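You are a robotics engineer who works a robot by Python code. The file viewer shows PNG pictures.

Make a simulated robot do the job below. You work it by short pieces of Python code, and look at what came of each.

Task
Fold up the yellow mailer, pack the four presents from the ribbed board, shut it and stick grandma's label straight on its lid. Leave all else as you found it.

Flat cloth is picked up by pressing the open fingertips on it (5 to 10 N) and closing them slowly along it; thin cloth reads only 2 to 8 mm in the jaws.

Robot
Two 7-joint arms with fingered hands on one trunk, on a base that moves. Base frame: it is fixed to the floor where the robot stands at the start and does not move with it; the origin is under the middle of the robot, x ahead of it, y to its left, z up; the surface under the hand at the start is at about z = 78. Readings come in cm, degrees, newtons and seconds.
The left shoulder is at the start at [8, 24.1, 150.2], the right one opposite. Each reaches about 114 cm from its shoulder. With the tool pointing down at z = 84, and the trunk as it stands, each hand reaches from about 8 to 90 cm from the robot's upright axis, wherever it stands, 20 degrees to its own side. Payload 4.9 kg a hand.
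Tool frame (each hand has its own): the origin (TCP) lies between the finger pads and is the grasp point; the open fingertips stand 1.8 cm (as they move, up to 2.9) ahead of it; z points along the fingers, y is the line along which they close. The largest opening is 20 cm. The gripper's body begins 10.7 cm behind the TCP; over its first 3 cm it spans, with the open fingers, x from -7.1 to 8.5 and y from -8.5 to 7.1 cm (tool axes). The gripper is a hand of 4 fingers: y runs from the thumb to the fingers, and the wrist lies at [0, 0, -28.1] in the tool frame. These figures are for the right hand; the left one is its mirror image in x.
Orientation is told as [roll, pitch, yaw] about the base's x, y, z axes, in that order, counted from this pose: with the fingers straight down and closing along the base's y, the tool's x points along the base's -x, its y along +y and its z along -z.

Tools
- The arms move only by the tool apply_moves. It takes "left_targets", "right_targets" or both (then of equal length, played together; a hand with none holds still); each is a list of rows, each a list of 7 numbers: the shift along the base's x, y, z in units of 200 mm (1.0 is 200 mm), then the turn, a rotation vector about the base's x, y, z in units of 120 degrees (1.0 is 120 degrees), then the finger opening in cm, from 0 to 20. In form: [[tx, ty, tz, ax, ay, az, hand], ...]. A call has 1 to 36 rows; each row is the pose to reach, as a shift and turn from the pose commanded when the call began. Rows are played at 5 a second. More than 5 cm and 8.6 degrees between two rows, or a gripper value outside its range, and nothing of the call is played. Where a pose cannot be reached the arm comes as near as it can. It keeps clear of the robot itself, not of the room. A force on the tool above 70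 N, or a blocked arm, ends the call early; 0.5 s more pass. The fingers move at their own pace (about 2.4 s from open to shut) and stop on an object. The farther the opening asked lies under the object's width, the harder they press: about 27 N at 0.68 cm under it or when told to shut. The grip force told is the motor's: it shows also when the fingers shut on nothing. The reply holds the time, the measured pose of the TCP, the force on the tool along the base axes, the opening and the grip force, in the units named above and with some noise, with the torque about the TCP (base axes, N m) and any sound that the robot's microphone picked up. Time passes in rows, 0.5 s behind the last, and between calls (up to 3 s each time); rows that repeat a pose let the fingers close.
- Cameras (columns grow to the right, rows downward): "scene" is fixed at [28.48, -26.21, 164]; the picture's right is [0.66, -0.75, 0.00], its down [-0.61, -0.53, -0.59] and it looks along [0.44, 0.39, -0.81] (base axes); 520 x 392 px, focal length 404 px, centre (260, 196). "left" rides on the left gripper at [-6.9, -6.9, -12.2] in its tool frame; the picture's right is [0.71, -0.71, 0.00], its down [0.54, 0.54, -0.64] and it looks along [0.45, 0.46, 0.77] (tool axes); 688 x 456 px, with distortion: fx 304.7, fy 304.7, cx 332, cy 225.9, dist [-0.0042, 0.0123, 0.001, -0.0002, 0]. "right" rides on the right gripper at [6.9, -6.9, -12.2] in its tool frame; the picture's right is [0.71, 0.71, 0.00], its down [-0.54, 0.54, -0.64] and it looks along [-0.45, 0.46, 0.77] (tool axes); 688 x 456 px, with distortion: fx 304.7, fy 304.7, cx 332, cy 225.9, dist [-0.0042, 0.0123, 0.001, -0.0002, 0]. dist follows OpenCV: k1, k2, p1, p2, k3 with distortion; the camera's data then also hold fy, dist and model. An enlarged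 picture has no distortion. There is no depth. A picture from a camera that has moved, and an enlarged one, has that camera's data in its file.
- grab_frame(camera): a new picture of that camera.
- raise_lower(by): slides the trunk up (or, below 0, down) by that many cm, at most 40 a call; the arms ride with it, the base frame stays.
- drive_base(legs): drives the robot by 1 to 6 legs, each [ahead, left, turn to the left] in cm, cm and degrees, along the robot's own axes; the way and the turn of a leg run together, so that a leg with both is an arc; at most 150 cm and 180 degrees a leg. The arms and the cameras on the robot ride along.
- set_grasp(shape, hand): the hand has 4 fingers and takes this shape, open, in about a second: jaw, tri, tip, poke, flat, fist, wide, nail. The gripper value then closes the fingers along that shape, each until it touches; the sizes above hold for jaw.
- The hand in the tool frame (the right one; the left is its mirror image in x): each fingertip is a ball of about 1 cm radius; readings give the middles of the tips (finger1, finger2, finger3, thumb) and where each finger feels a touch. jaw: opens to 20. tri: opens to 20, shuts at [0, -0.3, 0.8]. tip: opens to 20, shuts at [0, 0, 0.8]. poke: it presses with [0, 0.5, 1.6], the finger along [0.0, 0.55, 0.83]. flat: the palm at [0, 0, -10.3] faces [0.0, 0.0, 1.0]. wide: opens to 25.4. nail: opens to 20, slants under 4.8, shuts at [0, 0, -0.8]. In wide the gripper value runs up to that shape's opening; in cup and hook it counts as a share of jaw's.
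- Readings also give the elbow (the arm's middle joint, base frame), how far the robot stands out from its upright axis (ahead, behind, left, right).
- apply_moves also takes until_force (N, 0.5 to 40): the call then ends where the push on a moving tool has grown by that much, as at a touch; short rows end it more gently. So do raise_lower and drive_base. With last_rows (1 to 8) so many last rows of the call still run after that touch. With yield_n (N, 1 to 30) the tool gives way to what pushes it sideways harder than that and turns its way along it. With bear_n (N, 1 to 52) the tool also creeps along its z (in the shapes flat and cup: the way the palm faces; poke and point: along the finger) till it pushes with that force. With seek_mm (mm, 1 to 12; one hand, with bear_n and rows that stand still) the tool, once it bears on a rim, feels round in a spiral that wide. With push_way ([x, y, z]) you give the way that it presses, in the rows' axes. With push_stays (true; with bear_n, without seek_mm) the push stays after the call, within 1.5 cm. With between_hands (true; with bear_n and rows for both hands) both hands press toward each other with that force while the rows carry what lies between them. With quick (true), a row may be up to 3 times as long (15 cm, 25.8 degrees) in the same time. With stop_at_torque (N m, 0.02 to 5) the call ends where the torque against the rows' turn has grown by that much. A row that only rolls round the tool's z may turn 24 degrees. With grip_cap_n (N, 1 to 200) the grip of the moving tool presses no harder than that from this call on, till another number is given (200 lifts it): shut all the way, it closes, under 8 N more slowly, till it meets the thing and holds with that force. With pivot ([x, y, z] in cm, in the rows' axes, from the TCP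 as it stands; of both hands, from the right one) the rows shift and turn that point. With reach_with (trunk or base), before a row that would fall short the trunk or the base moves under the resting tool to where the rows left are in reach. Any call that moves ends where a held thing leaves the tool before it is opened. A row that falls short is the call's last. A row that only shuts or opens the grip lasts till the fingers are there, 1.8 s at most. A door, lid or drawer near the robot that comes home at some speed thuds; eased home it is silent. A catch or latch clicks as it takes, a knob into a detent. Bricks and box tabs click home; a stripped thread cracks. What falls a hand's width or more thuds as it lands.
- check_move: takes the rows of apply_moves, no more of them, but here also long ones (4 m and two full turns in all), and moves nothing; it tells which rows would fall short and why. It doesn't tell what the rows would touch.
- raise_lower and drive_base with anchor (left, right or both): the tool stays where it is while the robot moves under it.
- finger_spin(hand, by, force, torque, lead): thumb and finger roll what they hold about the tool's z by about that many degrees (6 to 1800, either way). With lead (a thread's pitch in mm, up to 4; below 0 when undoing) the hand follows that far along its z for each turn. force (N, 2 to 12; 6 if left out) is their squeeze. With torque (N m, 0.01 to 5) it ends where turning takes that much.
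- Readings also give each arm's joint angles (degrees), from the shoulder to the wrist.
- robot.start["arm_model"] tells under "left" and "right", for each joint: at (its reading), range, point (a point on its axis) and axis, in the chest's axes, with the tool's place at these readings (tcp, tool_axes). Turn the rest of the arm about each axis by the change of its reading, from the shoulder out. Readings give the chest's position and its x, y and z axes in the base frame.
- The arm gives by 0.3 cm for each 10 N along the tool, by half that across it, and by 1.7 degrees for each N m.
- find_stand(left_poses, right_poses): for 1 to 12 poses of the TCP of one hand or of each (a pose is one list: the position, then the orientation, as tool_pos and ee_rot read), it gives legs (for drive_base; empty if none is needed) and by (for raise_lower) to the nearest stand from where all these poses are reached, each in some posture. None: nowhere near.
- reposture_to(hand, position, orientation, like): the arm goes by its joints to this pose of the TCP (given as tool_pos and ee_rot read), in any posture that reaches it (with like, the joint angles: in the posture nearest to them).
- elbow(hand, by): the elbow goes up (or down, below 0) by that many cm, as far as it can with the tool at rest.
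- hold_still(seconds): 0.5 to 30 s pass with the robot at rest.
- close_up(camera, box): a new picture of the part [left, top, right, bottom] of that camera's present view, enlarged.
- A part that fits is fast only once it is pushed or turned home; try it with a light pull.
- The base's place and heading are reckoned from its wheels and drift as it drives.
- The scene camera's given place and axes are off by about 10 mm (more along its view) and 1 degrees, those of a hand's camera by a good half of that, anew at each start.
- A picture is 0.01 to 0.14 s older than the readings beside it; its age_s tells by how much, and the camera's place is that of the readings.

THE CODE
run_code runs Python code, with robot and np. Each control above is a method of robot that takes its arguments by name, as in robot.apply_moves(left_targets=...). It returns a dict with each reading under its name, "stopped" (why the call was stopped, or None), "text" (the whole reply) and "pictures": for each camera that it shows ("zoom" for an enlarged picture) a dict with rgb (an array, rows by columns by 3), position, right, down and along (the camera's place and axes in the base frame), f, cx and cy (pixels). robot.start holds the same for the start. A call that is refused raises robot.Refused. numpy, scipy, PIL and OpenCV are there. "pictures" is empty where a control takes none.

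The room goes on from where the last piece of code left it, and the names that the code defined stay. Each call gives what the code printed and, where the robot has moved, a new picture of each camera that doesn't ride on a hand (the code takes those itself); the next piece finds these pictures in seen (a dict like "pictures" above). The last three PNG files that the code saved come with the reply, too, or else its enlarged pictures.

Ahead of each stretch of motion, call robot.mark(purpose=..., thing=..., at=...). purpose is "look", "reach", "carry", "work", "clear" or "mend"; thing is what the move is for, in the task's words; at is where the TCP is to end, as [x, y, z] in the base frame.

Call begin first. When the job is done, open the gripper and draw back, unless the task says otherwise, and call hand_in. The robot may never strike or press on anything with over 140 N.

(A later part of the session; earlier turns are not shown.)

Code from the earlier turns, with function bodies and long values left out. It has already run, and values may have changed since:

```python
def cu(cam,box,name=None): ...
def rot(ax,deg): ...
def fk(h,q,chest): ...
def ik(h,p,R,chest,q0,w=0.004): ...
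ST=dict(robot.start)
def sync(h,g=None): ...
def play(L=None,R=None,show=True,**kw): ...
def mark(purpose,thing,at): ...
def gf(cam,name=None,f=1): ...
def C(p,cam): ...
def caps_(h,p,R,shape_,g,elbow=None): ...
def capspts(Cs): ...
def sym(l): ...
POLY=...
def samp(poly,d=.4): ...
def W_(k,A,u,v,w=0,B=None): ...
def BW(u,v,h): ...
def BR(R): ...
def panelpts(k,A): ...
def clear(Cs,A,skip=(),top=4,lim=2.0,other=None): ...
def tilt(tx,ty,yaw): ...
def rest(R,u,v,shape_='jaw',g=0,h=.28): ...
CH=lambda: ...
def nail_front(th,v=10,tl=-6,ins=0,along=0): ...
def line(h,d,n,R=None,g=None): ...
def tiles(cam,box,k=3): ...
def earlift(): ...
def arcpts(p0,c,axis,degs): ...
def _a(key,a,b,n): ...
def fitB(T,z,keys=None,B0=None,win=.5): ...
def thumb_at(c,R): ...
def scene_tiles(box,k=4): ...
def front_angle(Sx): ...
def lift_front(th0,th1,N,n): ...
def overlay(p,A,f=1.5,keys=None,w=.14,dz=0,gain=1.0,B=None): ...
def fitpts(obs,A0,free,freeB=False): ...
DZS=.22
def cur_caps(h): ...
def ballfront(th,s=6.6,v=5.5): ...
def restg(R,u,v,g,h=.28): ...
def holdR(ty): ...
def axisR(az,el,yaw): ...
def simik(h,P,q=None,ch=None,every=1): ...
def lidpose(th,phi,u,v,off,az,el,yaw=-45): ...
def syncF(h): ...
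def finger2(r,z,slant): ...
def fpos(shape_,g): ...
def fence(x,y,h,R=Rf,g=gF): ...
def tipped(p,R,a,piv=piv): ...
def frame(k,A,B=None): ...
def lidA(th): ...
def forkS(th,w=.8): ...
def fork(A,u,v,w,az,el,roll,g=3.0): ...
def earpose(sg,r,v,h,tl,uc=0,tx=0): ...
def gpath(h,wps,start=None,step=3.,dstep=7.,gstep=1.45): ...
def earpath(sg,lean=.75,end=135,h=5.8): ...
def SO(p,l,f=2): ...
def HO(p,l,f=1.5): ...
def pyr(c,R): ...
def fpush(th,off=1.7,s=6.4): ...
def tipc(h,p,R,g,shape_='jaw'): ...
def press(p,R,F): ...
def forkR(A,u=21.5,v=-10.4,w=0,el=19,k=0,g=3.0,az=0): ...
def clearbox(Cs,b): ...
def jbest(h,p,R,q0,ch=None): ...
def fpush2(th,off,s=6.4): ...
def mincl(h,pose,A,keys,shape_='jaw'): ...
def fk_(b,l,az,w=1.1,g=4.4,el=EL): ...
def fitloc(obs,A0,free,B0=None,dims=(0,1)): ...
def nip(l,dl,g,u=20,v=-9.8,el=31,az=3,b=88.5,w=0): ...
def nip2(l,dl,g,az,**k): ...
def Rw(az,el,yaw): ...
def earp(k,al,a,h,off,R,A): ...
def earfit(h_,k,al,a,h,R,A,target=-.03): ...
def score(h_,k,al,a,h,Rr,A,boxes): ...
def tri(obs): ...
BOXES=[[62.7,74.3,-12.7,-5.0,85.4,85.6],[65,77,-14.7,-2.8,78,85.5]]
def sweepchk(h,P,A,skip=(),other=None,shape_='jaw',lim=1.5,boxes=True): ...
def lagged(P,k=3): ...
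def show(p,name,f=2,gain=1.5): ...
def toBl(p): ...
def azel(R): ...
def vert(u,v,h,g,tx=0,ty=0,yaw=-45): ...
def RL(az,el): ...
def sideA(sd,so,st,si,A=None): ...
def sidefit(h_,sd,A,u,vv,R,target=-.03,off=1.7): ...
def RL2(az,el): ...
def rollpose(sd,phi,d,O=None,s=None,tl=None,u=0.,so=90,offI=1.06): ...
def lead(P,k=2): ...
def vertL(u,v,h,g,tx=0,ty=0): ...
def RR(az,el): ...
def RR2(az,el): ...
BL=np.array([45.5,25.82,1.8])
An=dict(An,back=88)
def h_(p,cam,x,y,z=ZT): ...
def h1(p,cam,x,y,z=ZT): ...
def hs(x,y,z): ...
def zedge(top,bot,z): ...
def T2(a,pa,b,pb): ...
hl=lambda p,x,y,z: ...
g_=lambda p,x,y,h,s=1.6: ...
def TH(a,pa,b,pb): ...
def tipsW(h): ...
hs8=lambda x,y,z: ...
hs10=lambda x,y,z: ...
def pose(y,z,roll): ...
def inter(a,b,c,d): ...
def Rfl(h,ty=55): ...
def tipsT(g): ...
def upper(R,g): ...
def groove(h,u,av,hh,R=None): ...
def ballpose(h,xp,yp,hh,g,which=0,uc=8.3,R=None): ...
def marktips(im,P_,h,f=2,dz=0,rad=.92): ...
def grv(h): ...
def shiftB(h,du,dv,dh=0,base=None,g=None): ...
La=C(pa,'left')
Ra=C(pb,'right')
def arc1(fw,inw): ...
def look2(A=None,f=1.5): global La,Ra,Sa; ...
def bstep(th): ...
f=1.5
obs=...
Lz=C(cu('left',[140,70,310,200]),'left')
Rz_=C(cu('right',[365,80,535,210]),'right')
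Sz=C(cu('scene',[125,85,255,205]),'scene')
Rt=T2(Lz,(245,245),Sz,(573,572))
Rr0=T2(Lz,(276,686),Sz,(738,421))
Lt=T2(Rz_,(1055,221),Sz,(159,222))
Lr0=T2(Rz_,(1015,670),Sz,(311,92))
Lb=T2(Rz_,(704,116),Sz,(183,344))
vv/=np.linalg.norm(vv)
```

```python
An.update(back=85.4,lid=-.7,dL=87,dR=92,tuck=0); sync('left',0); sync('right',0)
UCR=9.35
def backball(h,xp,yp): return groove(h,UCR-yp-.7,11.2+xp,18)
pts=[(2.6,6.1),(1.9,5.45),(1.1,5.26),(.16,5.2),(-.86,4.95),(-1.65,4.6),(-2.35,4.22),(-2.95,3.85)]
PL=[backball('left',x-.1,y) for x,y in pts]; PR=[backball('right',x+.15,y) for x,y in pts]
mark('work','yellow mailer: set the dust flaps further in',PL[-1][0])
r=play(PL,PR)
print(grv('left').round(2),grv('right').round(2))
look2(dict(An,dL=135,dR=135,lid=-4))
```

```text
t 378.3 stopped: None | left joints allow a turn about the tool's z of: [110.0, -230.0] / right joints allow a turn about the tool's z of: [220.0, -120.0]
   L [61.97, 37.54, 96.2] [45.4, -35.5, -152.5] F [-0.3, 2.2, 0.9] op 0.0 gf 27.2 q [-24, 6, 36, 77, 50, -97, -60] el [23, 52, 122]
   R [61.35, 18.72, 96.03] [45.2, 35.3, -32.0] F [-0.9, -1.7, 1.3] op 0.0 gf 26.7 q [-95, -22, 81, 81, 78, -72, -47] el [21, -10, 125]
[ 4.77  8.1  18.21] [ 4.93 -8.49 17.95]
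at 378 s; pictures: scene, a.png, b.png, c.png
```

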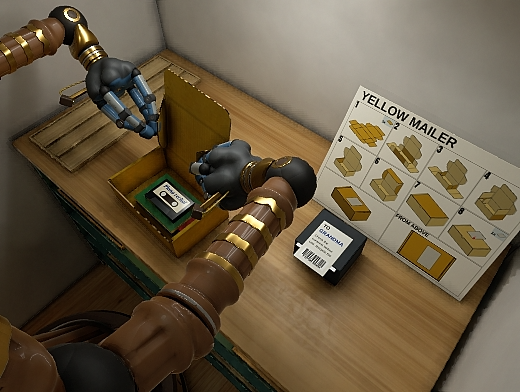

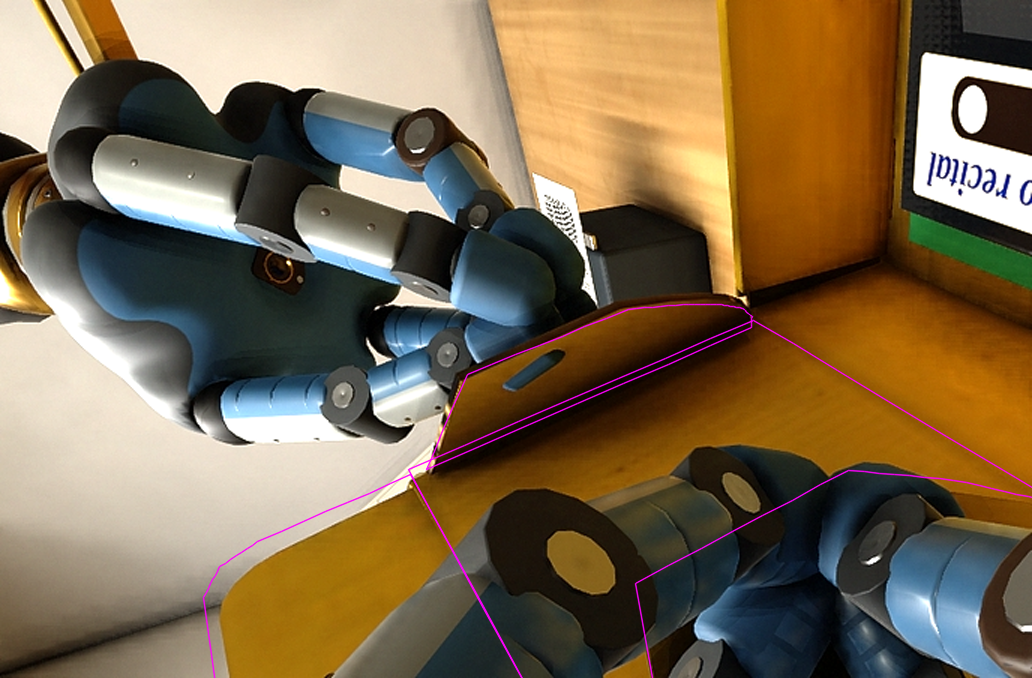

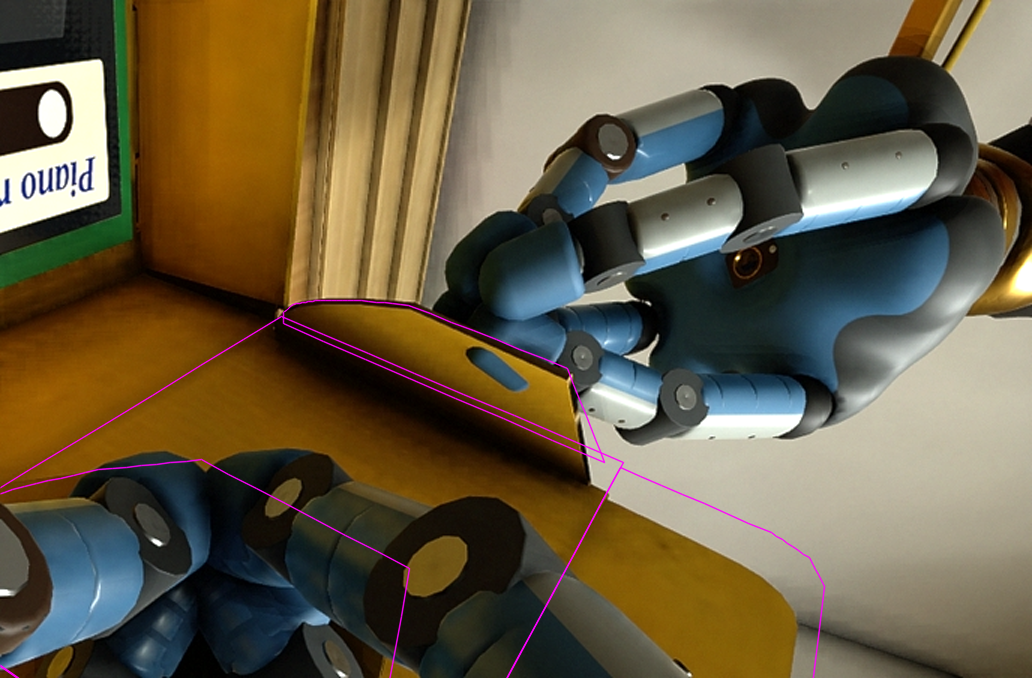

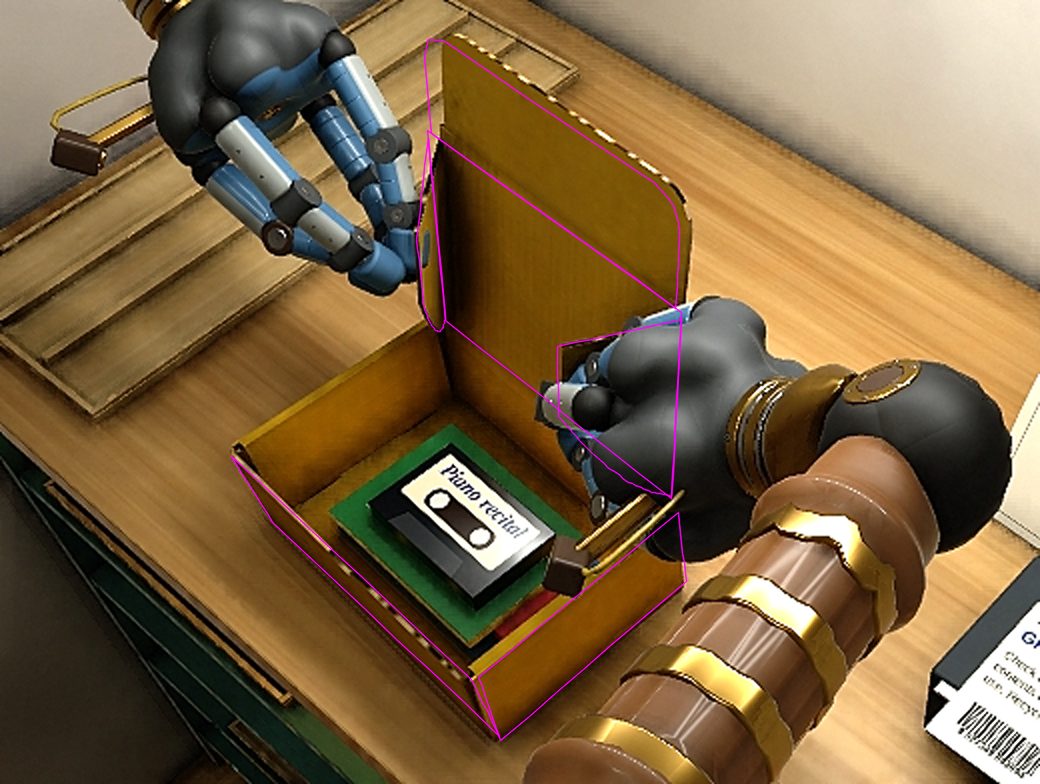

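```python
Lz=C(cu('left',[150,90,320,220]),'left'); Rz_=C(cu('right',[355,90,525,220]),'right'); Sz=C(cu('scene',[135,85,265,205]),'scene')
show(Lz,'a.png',2,2.4); show(Rz_,'b.png',2,2.4); show(Sz,'c.png',2,2.2)
```

```text
at 378 s; pictures: a.png, b.png, c.png
```

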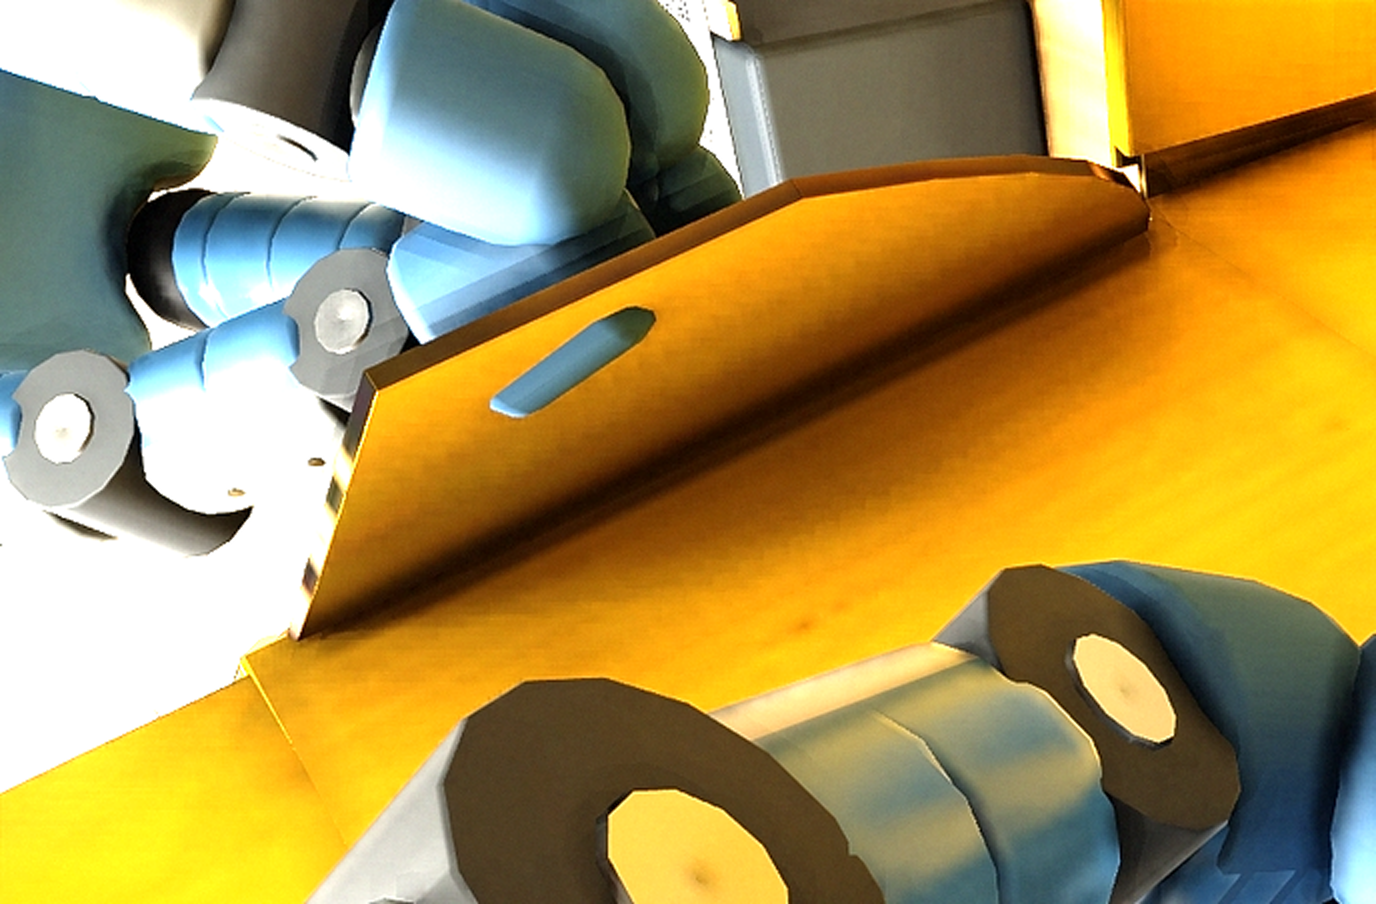

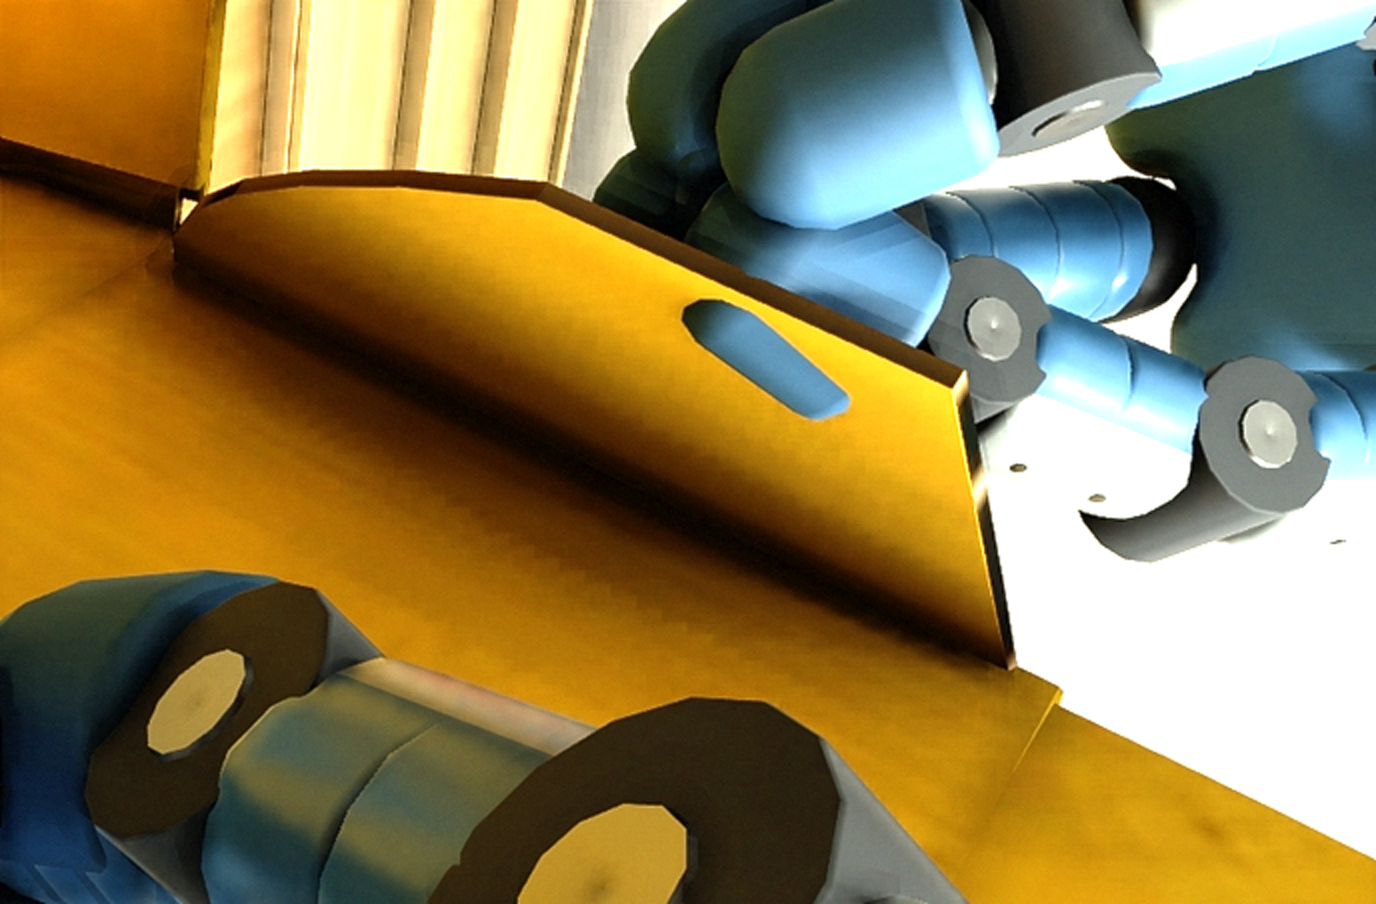

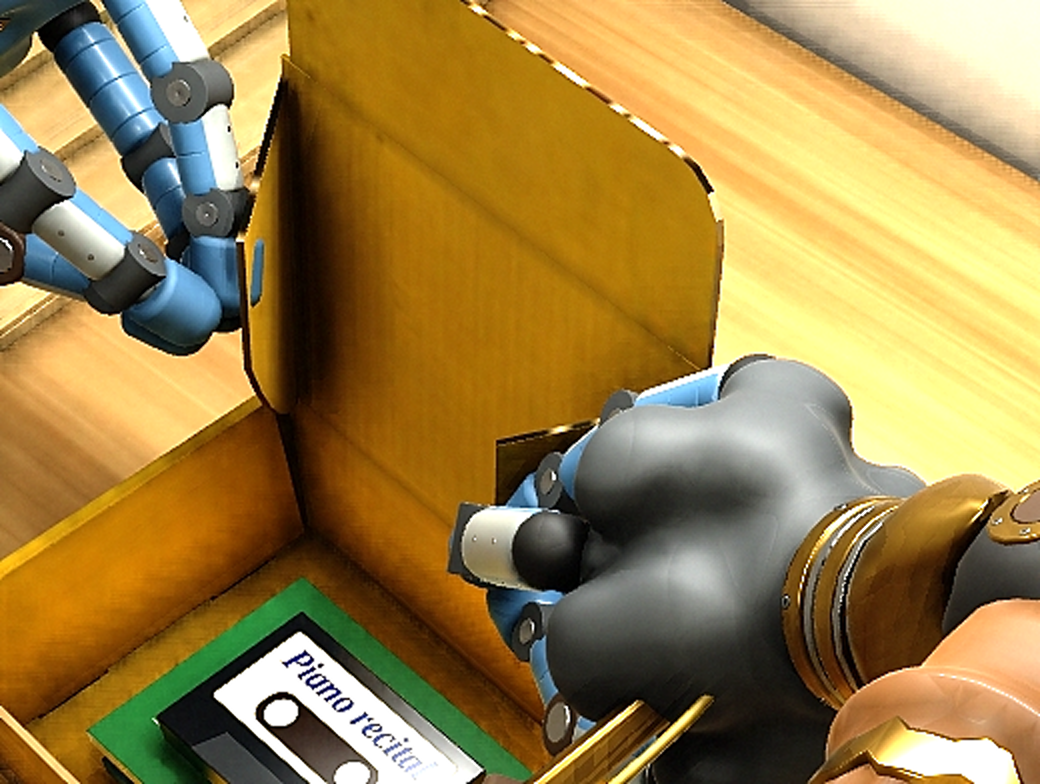

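```python
Lt=T2(Rz_,(953,388),Sz,(246,240))[0]; Lr=T2(Rz_,(1005,662),Sz,(286,82))[0]; Rt=T2(Lz,(378,390),Sz,(497,440))[0]
print(toBl(Lt).round(2),toBl(Lr).round(2),toBl(Rt).round(2))
print('L',90-np.degrees(np.arcsin((Lt-Lr)@vv/6.8)),'R',90-np.degrees(np.arcsin(-(Rt-(Lr-22.16*vv))@vv/6.8)))
```

```text
[ 6.16  6.61 20.98] [11.5  10.54 22.32] [ 5.92 -6.58 21.02]
L 126.61111093654375 R 136.25327535375834
at 378 s; pictures: none, as the robot has not moved
```

```python
pts=[(-3.35,3.85),(-3.65,3.8),(-3.65,3.8),(-3.65,3.8)]
PL=[backball('left',x-.1,y) for x,y in pts]; PR=[backball('right',-2.95+.15,3.85)]*4
out=[(-2.4,4.4),(-1.2,4.9),(.2,5.2),(1.6,5.4),(2.8,5.5)]
PL+=[backball('left',x-.1,y) for x,y in out]; PR+=[backball('right',x+.15,y) for x,y in out]
r=play(PL,PR)
Lz=C(cu('left',[140,60,310,190]),'left'); Rz_=C(cu('right',[365,70,535,200]),'right'); Sz=C(cu('scene',[125,85,255,205]),'scene')
show(Lz,'a.png',2,2.4); show(Rz_,'b.png',2,2.4); show(Sz,'c.png',2,2.2)
```

```text
t 380.6 stopped: None | left joints allow a turn about the tool's z of: [100.0, -240.0] / right joints allow a turn about the tool's z of: [230.0, -120.0]
   L [60.58, 43.34, 96.39] [45.6, -35.5, -152.6] F [0.3, 0.8, 0.0] op 0.0 gf 26.6 q [-18, 6, 38, 77, 48, -103, -64] el [23, 53, 122]
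   R [59.15, 13.2, 96.23] [45.4, 35.2, -31.9] F [0.0, 0.1, 0.6] op 0.0 gf 26.8 q [-88, -25, 77, 82, 81, -75, -51] el [19, -13, 125]
at 381 s; pictures: scene, a.png, b.png, c.png
```

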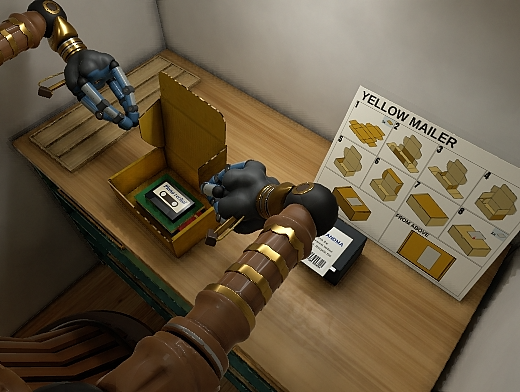

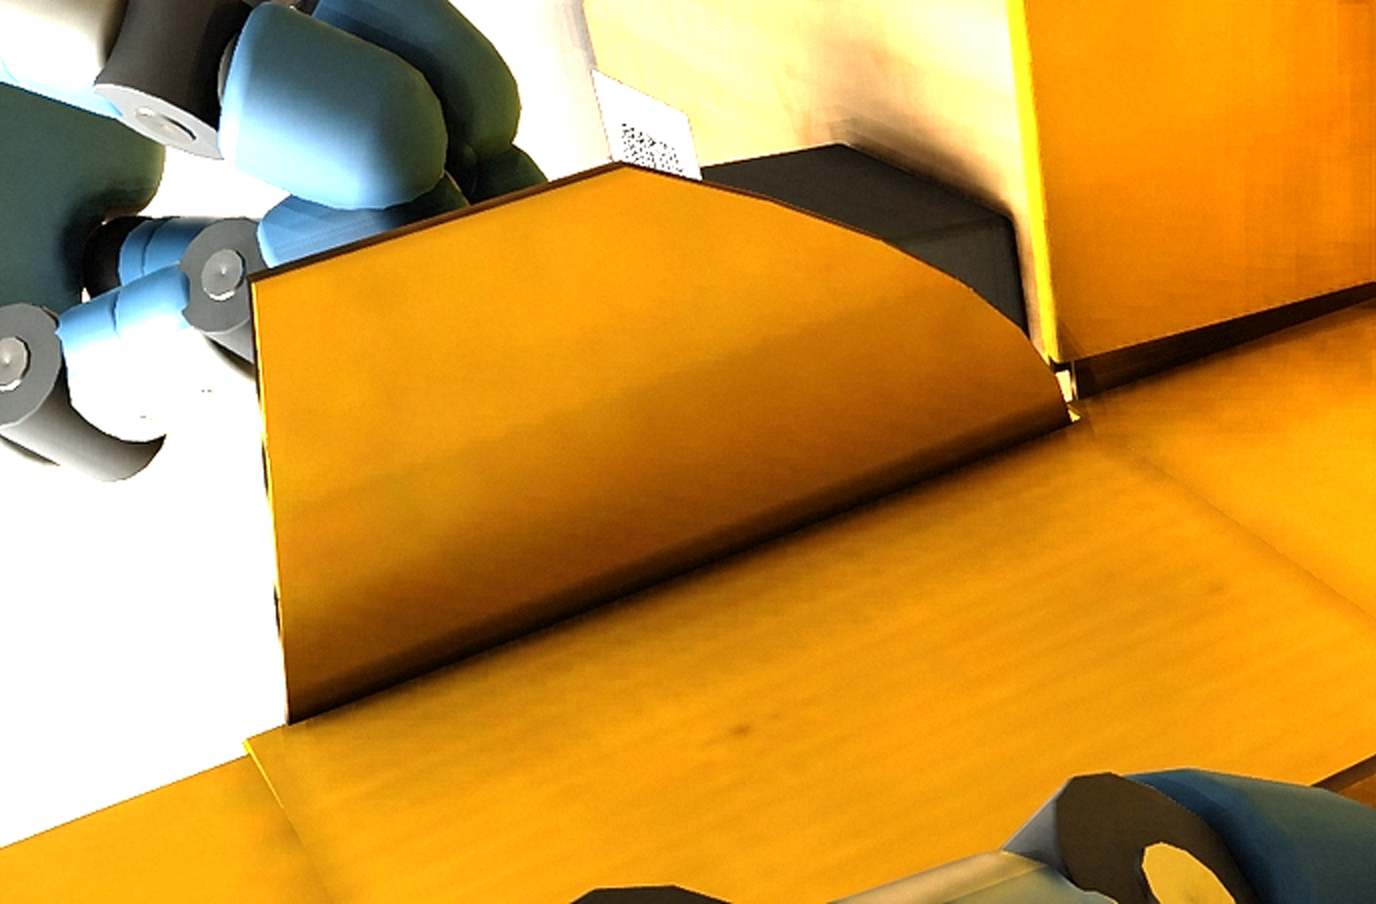

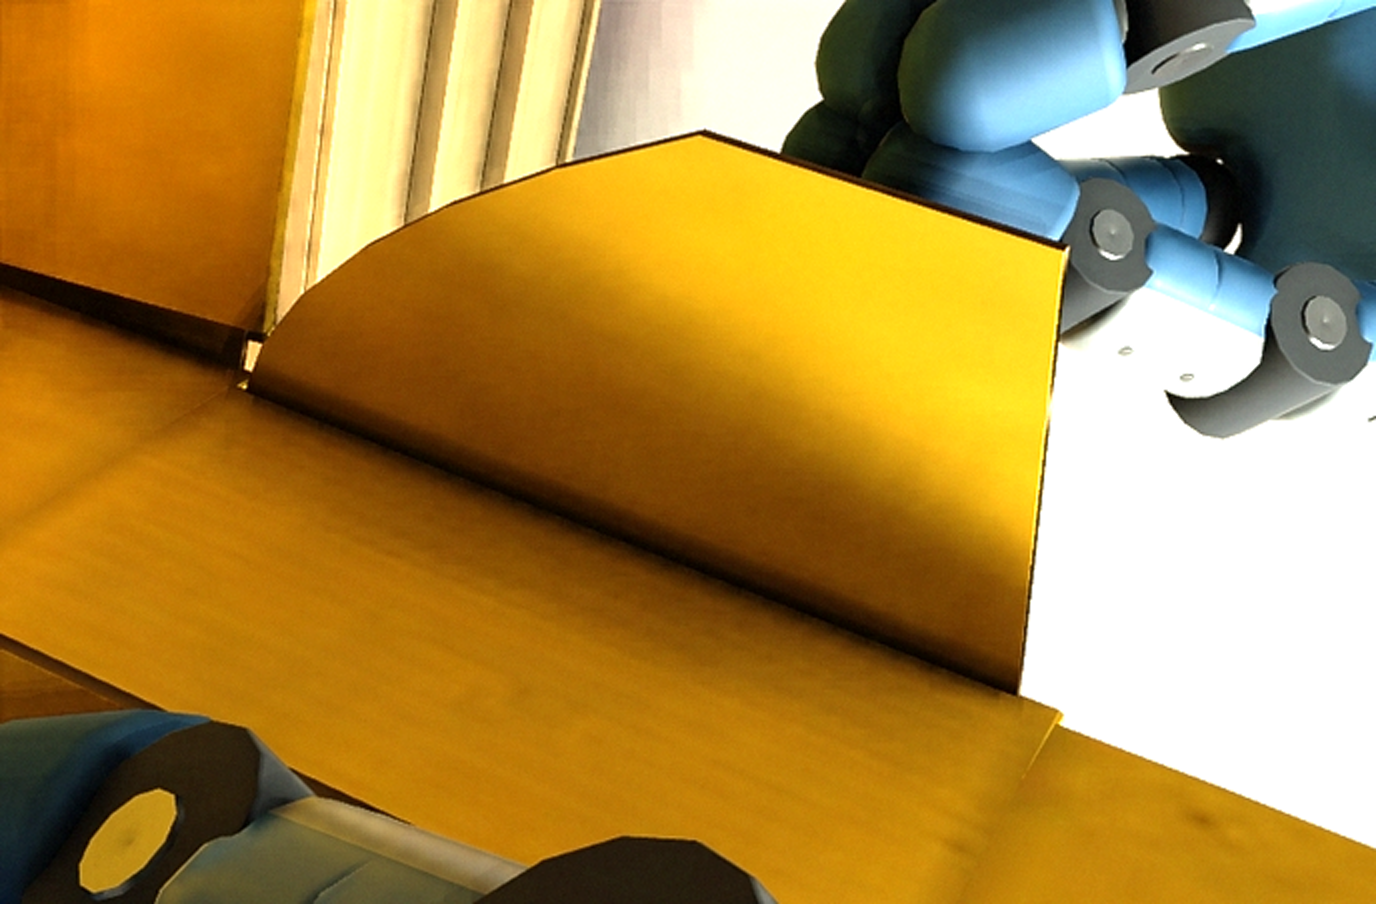

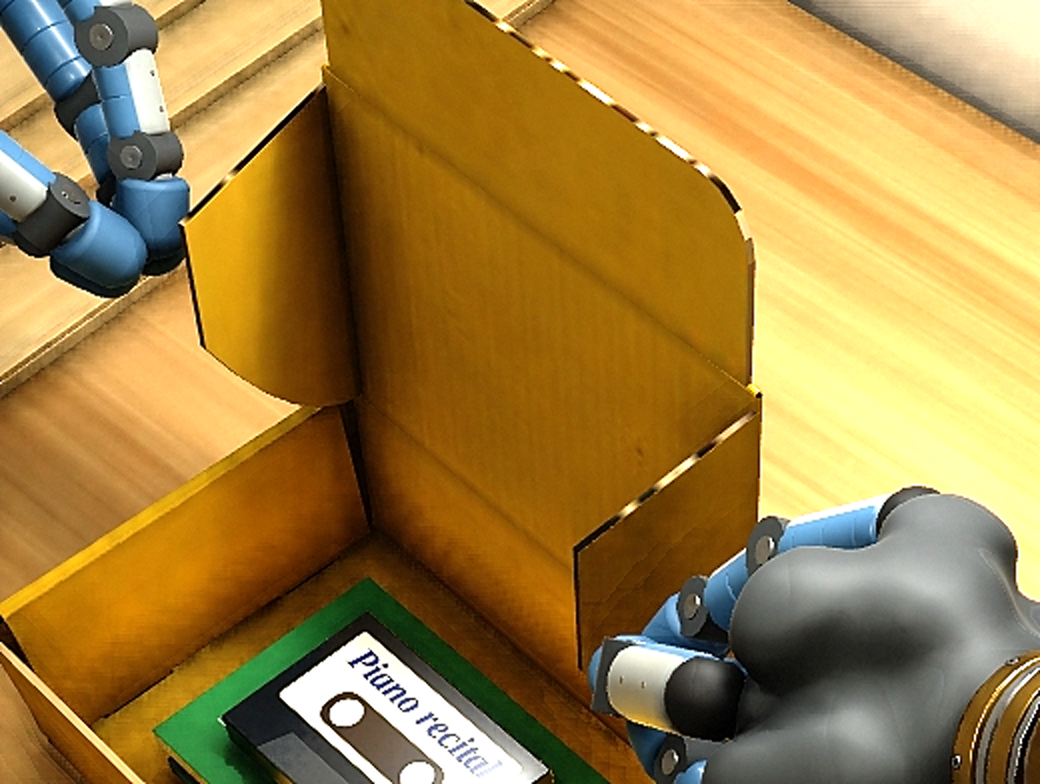

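```python
Rt=T2(Lz,(254,284),Sz,(577,548)); Rr0=T2(Lz,(289,722),Sz,(752,410)); Lt=T2(Rz_,(1062,251),Sz,(187,222)); Lr0=T2(Rz_,(1018,693),Sz,(326,85))
for n,x in (('R tip',Rt),('R root',Rr0),('L tip',Lt),('L root',Lr0)): print(n,toBl(x[0]).round(2),x[1])
vv=(Lr0[0]-Rr0[0]); print('root span',np.linalg.norm(vv).round(2),'tip span',np.linalg.norm(Lt[0]-Rt[0]).round(2)); vv/=np.linalg.norm(vv)
print('L',90-np.degrees(np.arcsin((Lt[0]-Lr0[0])@vv/6.76)),'R',90-np.degrees(np.arcsin(-(Rt[0]-Rr0[0])@vv/6.76)))
A1=fitpts([(Lz,(289/2,722/2),'lid',(30.55,-11.06,.14),0),(Lz,(1070/2,424/2),'lid',(16.0,-11.06,.14),0),(Rz_,(1018/2,693/2),'lid',(30.55,11.06,.14),0),(Rz_,(249/2,391/2),'lid',(16.0,11.06,.14),0),(Sz,(326/2,85/2),'lid',(30.55,11.06,.14),DZS),(Sz,(360/2,394/2),'lid',(16.0,11.06,.14),DZS),(Sz,(752/2,410/2),'lid',(30.55,-11.06,.14),DZS)],dict(An),['lid','back'])
An.update(lid=float(A1['lid']),back=float(A1['back']),dL=91,dR=95)
look2(An)
```

```text
R tip [  3.29 -10.16  20.75] [0.05, 0.05]
R root [ 10.14 -11.1   22.35] [0.04, 0.04]
L tip [ 3.83 10.64 20.82] [0.02, 0.02]
L root [10.7  10.93 22.46] [0.11, 0.11]
root span 22.04 tip span 20.81
L 93.96749684393363 R 96.49272979066302
{'front': 86.5, 'back': np.float64(83.3), 'lid': np.float64(0.0), 'efR': 92, 'dR': 92, 'dL': 87, 'ebR': 90, 'ebL': 90, 'efL': 90, 'soL': 90, 'stL': 88, 'siL': 92, 'soR': 90, 'stR': 88, 'siR': 92, 'tuck': 0} [] res 0.4
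at 381 s; pictures: a.png, b.png, c.png
```

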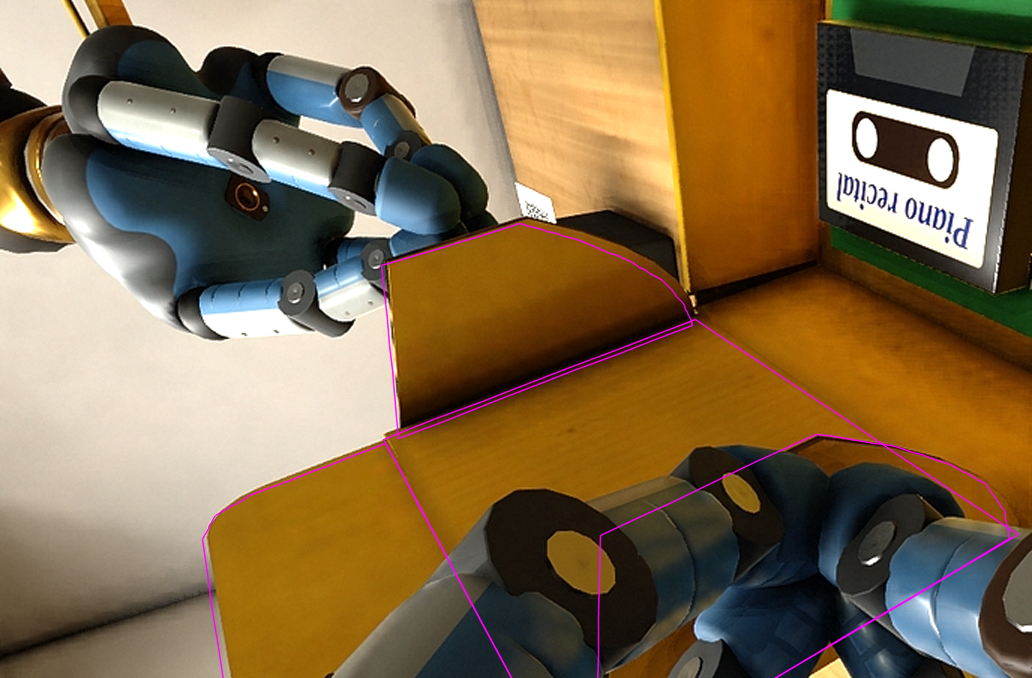

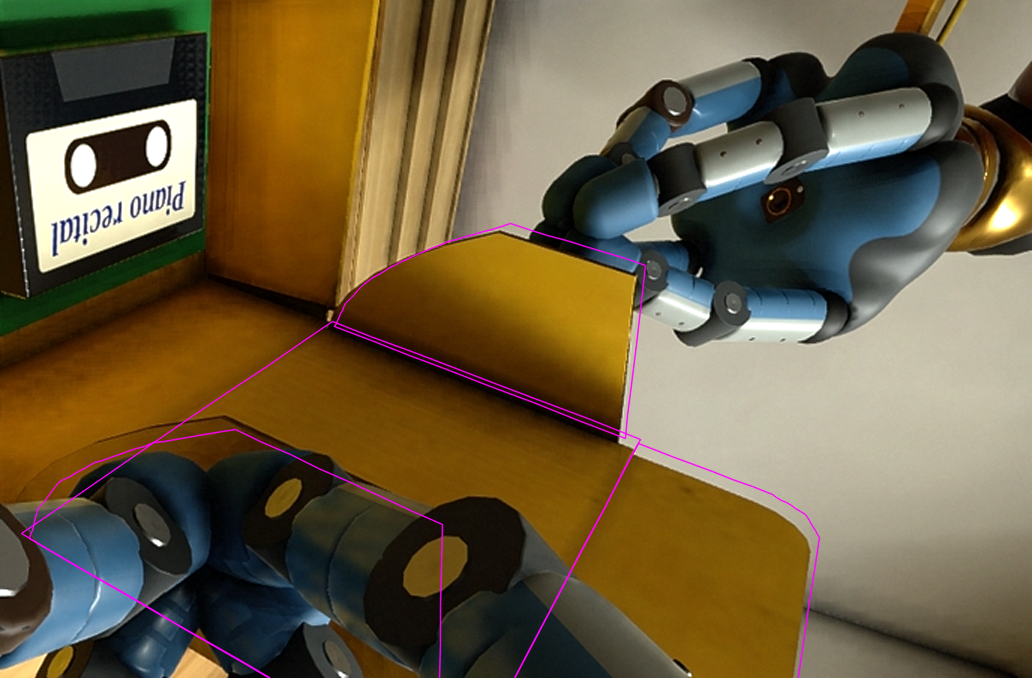

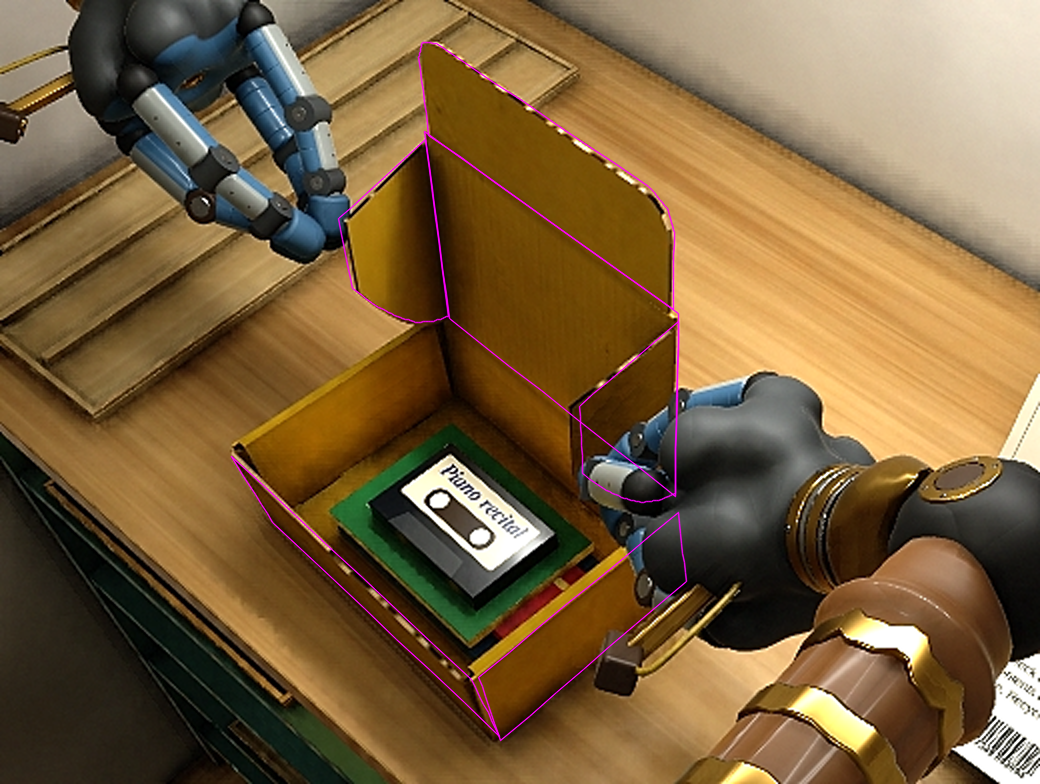

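```python
An.update(dL=94,dR=96.5)
def Rstop(h,az,el):
    sg=1 if h=='left' else -1
    return BR(rot('z',-sg*az+1e-9)@tilt(0,sg*(90-el),-135 if h=='left' else -45))
def stoppose(h,az,el,av,hh,gap=0.):
    R=Rstop(h,az,el); sg=1 if h=='left' else -1; T=tipsT(0)@R.T; ub=BW(1,0,0)-BW(0,0,0); i=np.argmin(T@ub)
    uw=7.92+.14+(hh-.14)*np.tan(np.radians(90-An['back']))
    return (BW(uw+1.0+gap,sg*av,hh)-T[i],R,0)
def Rtk(h,t): return BR(tilt(-t,0,-135 if h=='left' else -45))
for h in ('right','left'):
    for az,el,av in ((25,35,10),(35,35,9),(35,25,9),(45,30,8),(20,25,10.5)):
        ps=stoppose(h,az,el,av,6.3); Cs=caps_(h,ps[0],ps[1],'jaw',0)
        q,e=ik(h,ps[0],ps[1],CH(),np.array(ST[h+'_joint angles'],float))
        print(h,az,el,av,clear(Cs,An,lim=1.5,top=3),min(clearbox(Cs,b_) for b_ in BOXES),q.round(),round(e,1))
for h in ('left','right'):
    for t in (20,30,40):
        q,e=ik(h,BW(11,(4 if h=='right' else -4),32),Rtk(h,t),CH(),np.array(ST[h+'_joint angles'],float)); print(h,t,q.round(),round(e,1),fk(h,q,CH())[2][3].round())
print(BOXES)
```

```text
right 25 35 10 [(-0.5, 'd0', 'back'), (-0.5, 'd0', 'lid'), (-0.4, 'd0', 'dR')] (5.3, 'k3') [-107.  -20.   90.   68.   73.  -74.  -69.] 12.2
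right 35 35 9 [(-0.6, 'm0', 'dR'), (-0.6, 'm0', 'lid'), (-0.3, 'd0', 'dR')] (6.8, 'k3') [-107.  -20.   90.   71.   68.  -78.  -72.] 14.9
right 35 25 9 [(-0.2, 'm0', 'dR'), (-0.2, 'm0', 'lid'), (-0.1, 'd0', 'back')] (4.8, 'k3') [-107.  -20.   90.   67.   77.  -79.  -75.] 16.9
right 45 30 8 [(-0.1, 'd0', 'back'), (-0.1, 'm0', 'dR'), (-0.1, 'm0', 'lid')] (7.1, 'cam') [-107.  -19.   90.   72.   68.  -83.  -77.] 18.6
right 20 25 10.5 [(-0.4, 'd0', 'back'), (-0.4, 'd0', 'ebR'), (-0.2, 'm0', 'back')] (2.3, 'k3') [-107.  -21.   90.   63.   85.  -73.  -72.] 12.7
left 25 35 10 [(-0.5, 'd0', 'back'), (-0.5, 'd0', 'lid'), (-0.4, 'd0', 'dL')] (39.2, 'd1') [  2.  39.  31.  11.  16. -84. -97.] 4.1
left 35 35 9 [(-0.6, 'm0', 'dL'), (-0.6, 'm0', 'lid'), (-0.3, 'd0', 'dL')] (38.0, 'd1') [  -1.   40.   25.   11.   16.  -86. -100.] 5.8
left 35 25 9 [(-0.2, 'm0', 'dL'), (-0.2, 'm0', 'lid'), (-0.1, 'd0', 'back')] (38.0, 'd1') [   0.   40.   30.   11.   16.  -91. -102.] 8.9
left 45 30 8 [(-0.1, 'd0', 'back'), (-0.1, 'm0', 'dL'), (-0.1, 'm0', 'lid')] (36.8, 'd1') [  -2.   41.   17.   11.   20.  -90. -103.] 8.9
left 20 25 10.5 [(-0.5, 'd0', 'back'), (-0.4, 'd0', 'ebL'), (-0.2, 'm0', 'back')] (39.8, 'd1') [  4.  38.  37.  11.  17. -87. -98.] 6.3
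left 20 [-45.  11.  13. 104. -12. -96. -19.] 0.0 [ 24.  45. 123.]
left 30 [-47.   5.  12. 107. -17. -87. -15.] 0.0 [ 21.  47. 122.]
left 40 [-48.   0.   9. 109. -23. -77. -10.] 0.0 [ 18.  50. 122.]
right 20 [-78.  16.  54. 104. -21. -94. -25.] 0.0 [ 21.  18. 124.]
right 30 [-89.  10.  59. 107. -23. -85. -18.] 0.0 [ 19.  14. 123.]
right 40 [-101.    1.   63.  109.  -26.  -78.   -7.] 0.0 [ 18.   8. 122.]
[[62.7, 74.3, -12.7, -5.0, 85.4, 85.6], [65, 77, -14.7, -2.8, 78, 85.5]]
at 381 s; pictures: none, as the robot has not moved
```

```python
print(An, BL)
look2(An)
```

```text
{'front': 86.5, 'back': 83.3, 'lid': 0.0, 'efR': 92, 'dR': 96.5, 'dL': 94, 'ebR': 90, 'ebL': 90, 'efL': 90, 'soL': 90, 'stL': 88, 'siL': 92, 'soR': 90, 'stR': 88, 'siR': 92, 'tuck': 0} [56.8 28.5 -2.3]
at 381 s; pictures: a.png, b.png, c.png
```

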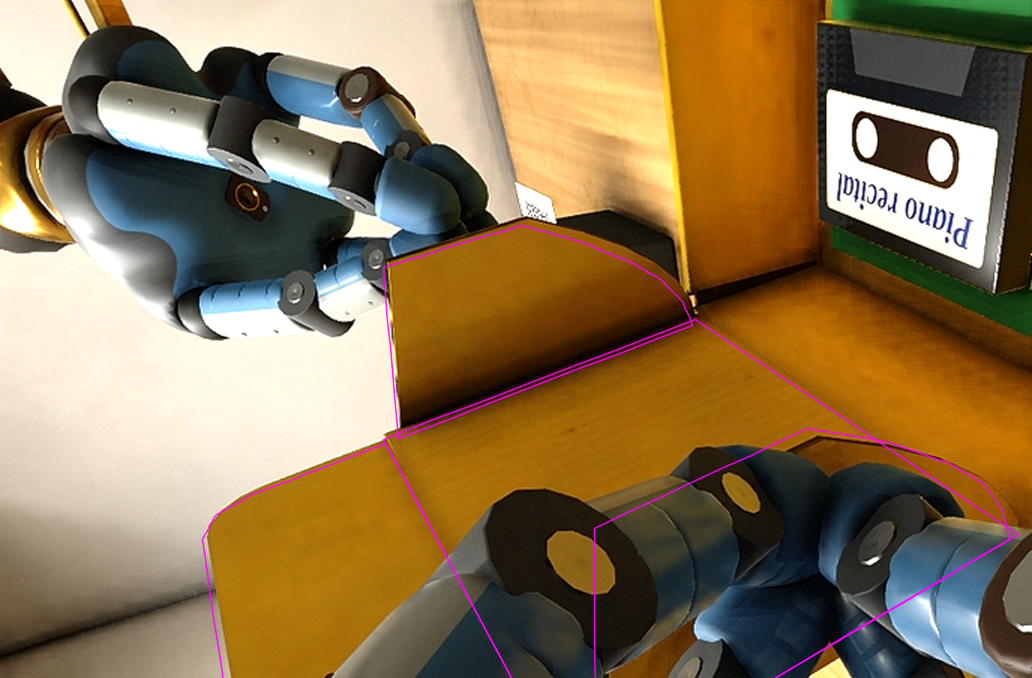

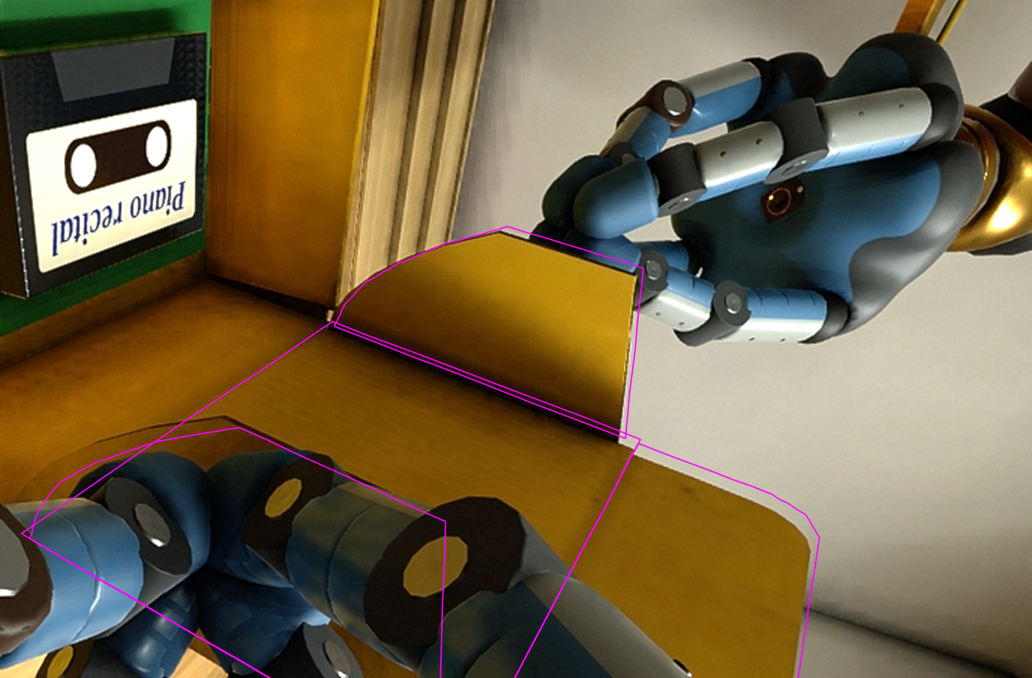

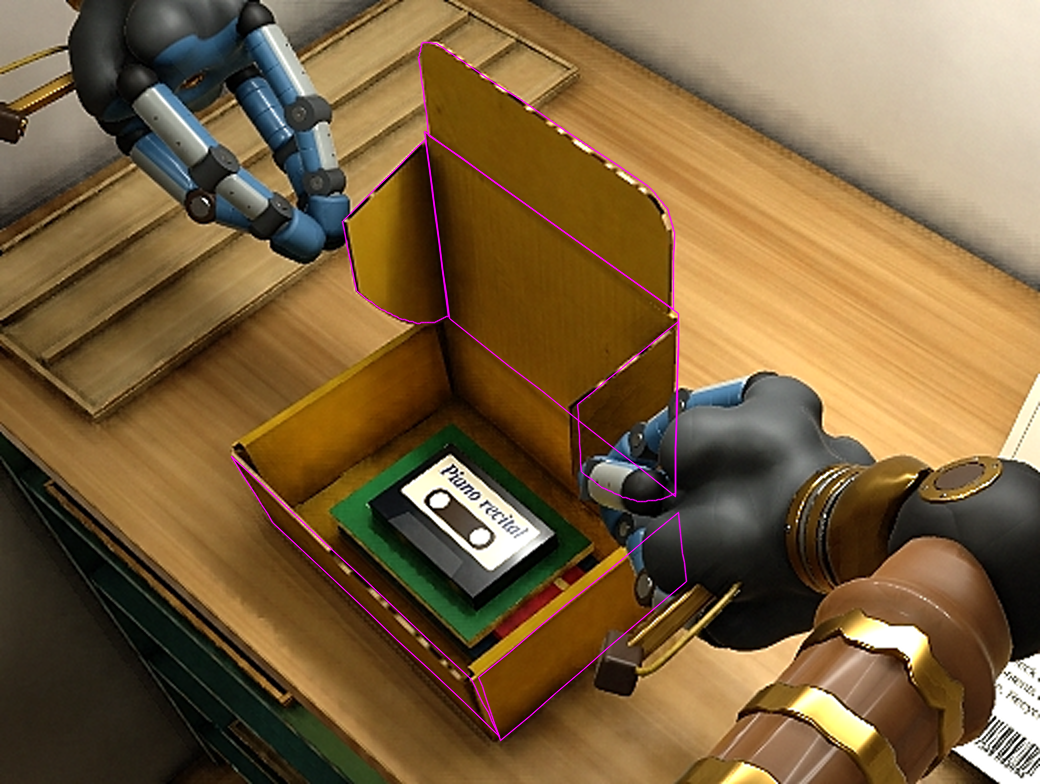

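```python
S=gf('scene'); show(S,'a.png',2)
Z=cu('scene',[380,150,520,305]); show(Z,'b.png',2)
print(POLY.keys())
print(ST['text'] if 'text' in ST else ST.keys())
```

```text
dict_keys(['floor', 'front', 'back', 'lid', 'tuck', 'ebL', 'efL', 'soL', 'stL', 'siL', 'dL', 'ebR', 'efR', 'soR', 'stR', 'siR', 'dR'])
clock: 380.6
left_tool_pos: [60.58, 43.34, 96.39]
left_ee_rot: [45.6, -35.5, -152.6]
left_ft_force: [0.3, 0.8, 0.0]
left_moment: [0.04, 0.02, 0.0]
left_opening: 0.0
left_grasp_force: 26.6
left_shape: jaw
left_fingertips: [[-1.13, 0.07, 0.86], [0.06, 0.9, 0.91], [1.0, 0.2, 0.95], [-0.11, -0.75, 0.93]]
left_joint angles: [-18.3, 6.1, 38.1, 77.4, 47.8, -103.0, -64.4]
left_elbow: [22.98, 53.18, 122.2]
right_tool_pos: [59.15, 13.2, 96.23]
right_ee_rot: [45.4, 35.2, -31.9]
right_ft_force: [0.0, 0.1, 0.6]
right_moment: [-0.01, 0.02, 0.0]
right_opening: 0.0
right_grasp_force: 26.8
right_shape: jaw
right_fingertips: [[0.92, 0.1, 0.93], [-0.02, 0.79, 0.87], [-0.93, -0.14, 0.9], [0.06, -0.92, 0.79]]
right_joint angles: [-87.6, -24.6, 76.6, 82.1, 81.2, -75.0, -50.6]
right_elbow: [18.53, -13.09, 125.37]
left joints allow a turn about the tool's z of: [100.0, -240.0]
right joints allow a turn about the tool's z of: [230.0, -120.0]
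trunk travel left (down, up): [-68.0, 16.0]
robot x, y, heading: [6.97, 28.93, 0.7]
stands out: [61.5, 30.0, 43.3, 49.8]
chest position: [7.31, 28.91, 166.28]
chest axes: [[0.9999, 0.0103, -0.0027], [-0.0103, 0.9999, 0.0006], [0.0027, -0.0006, 1.0]]
at 381 s; pictures: a.png, b.png
```

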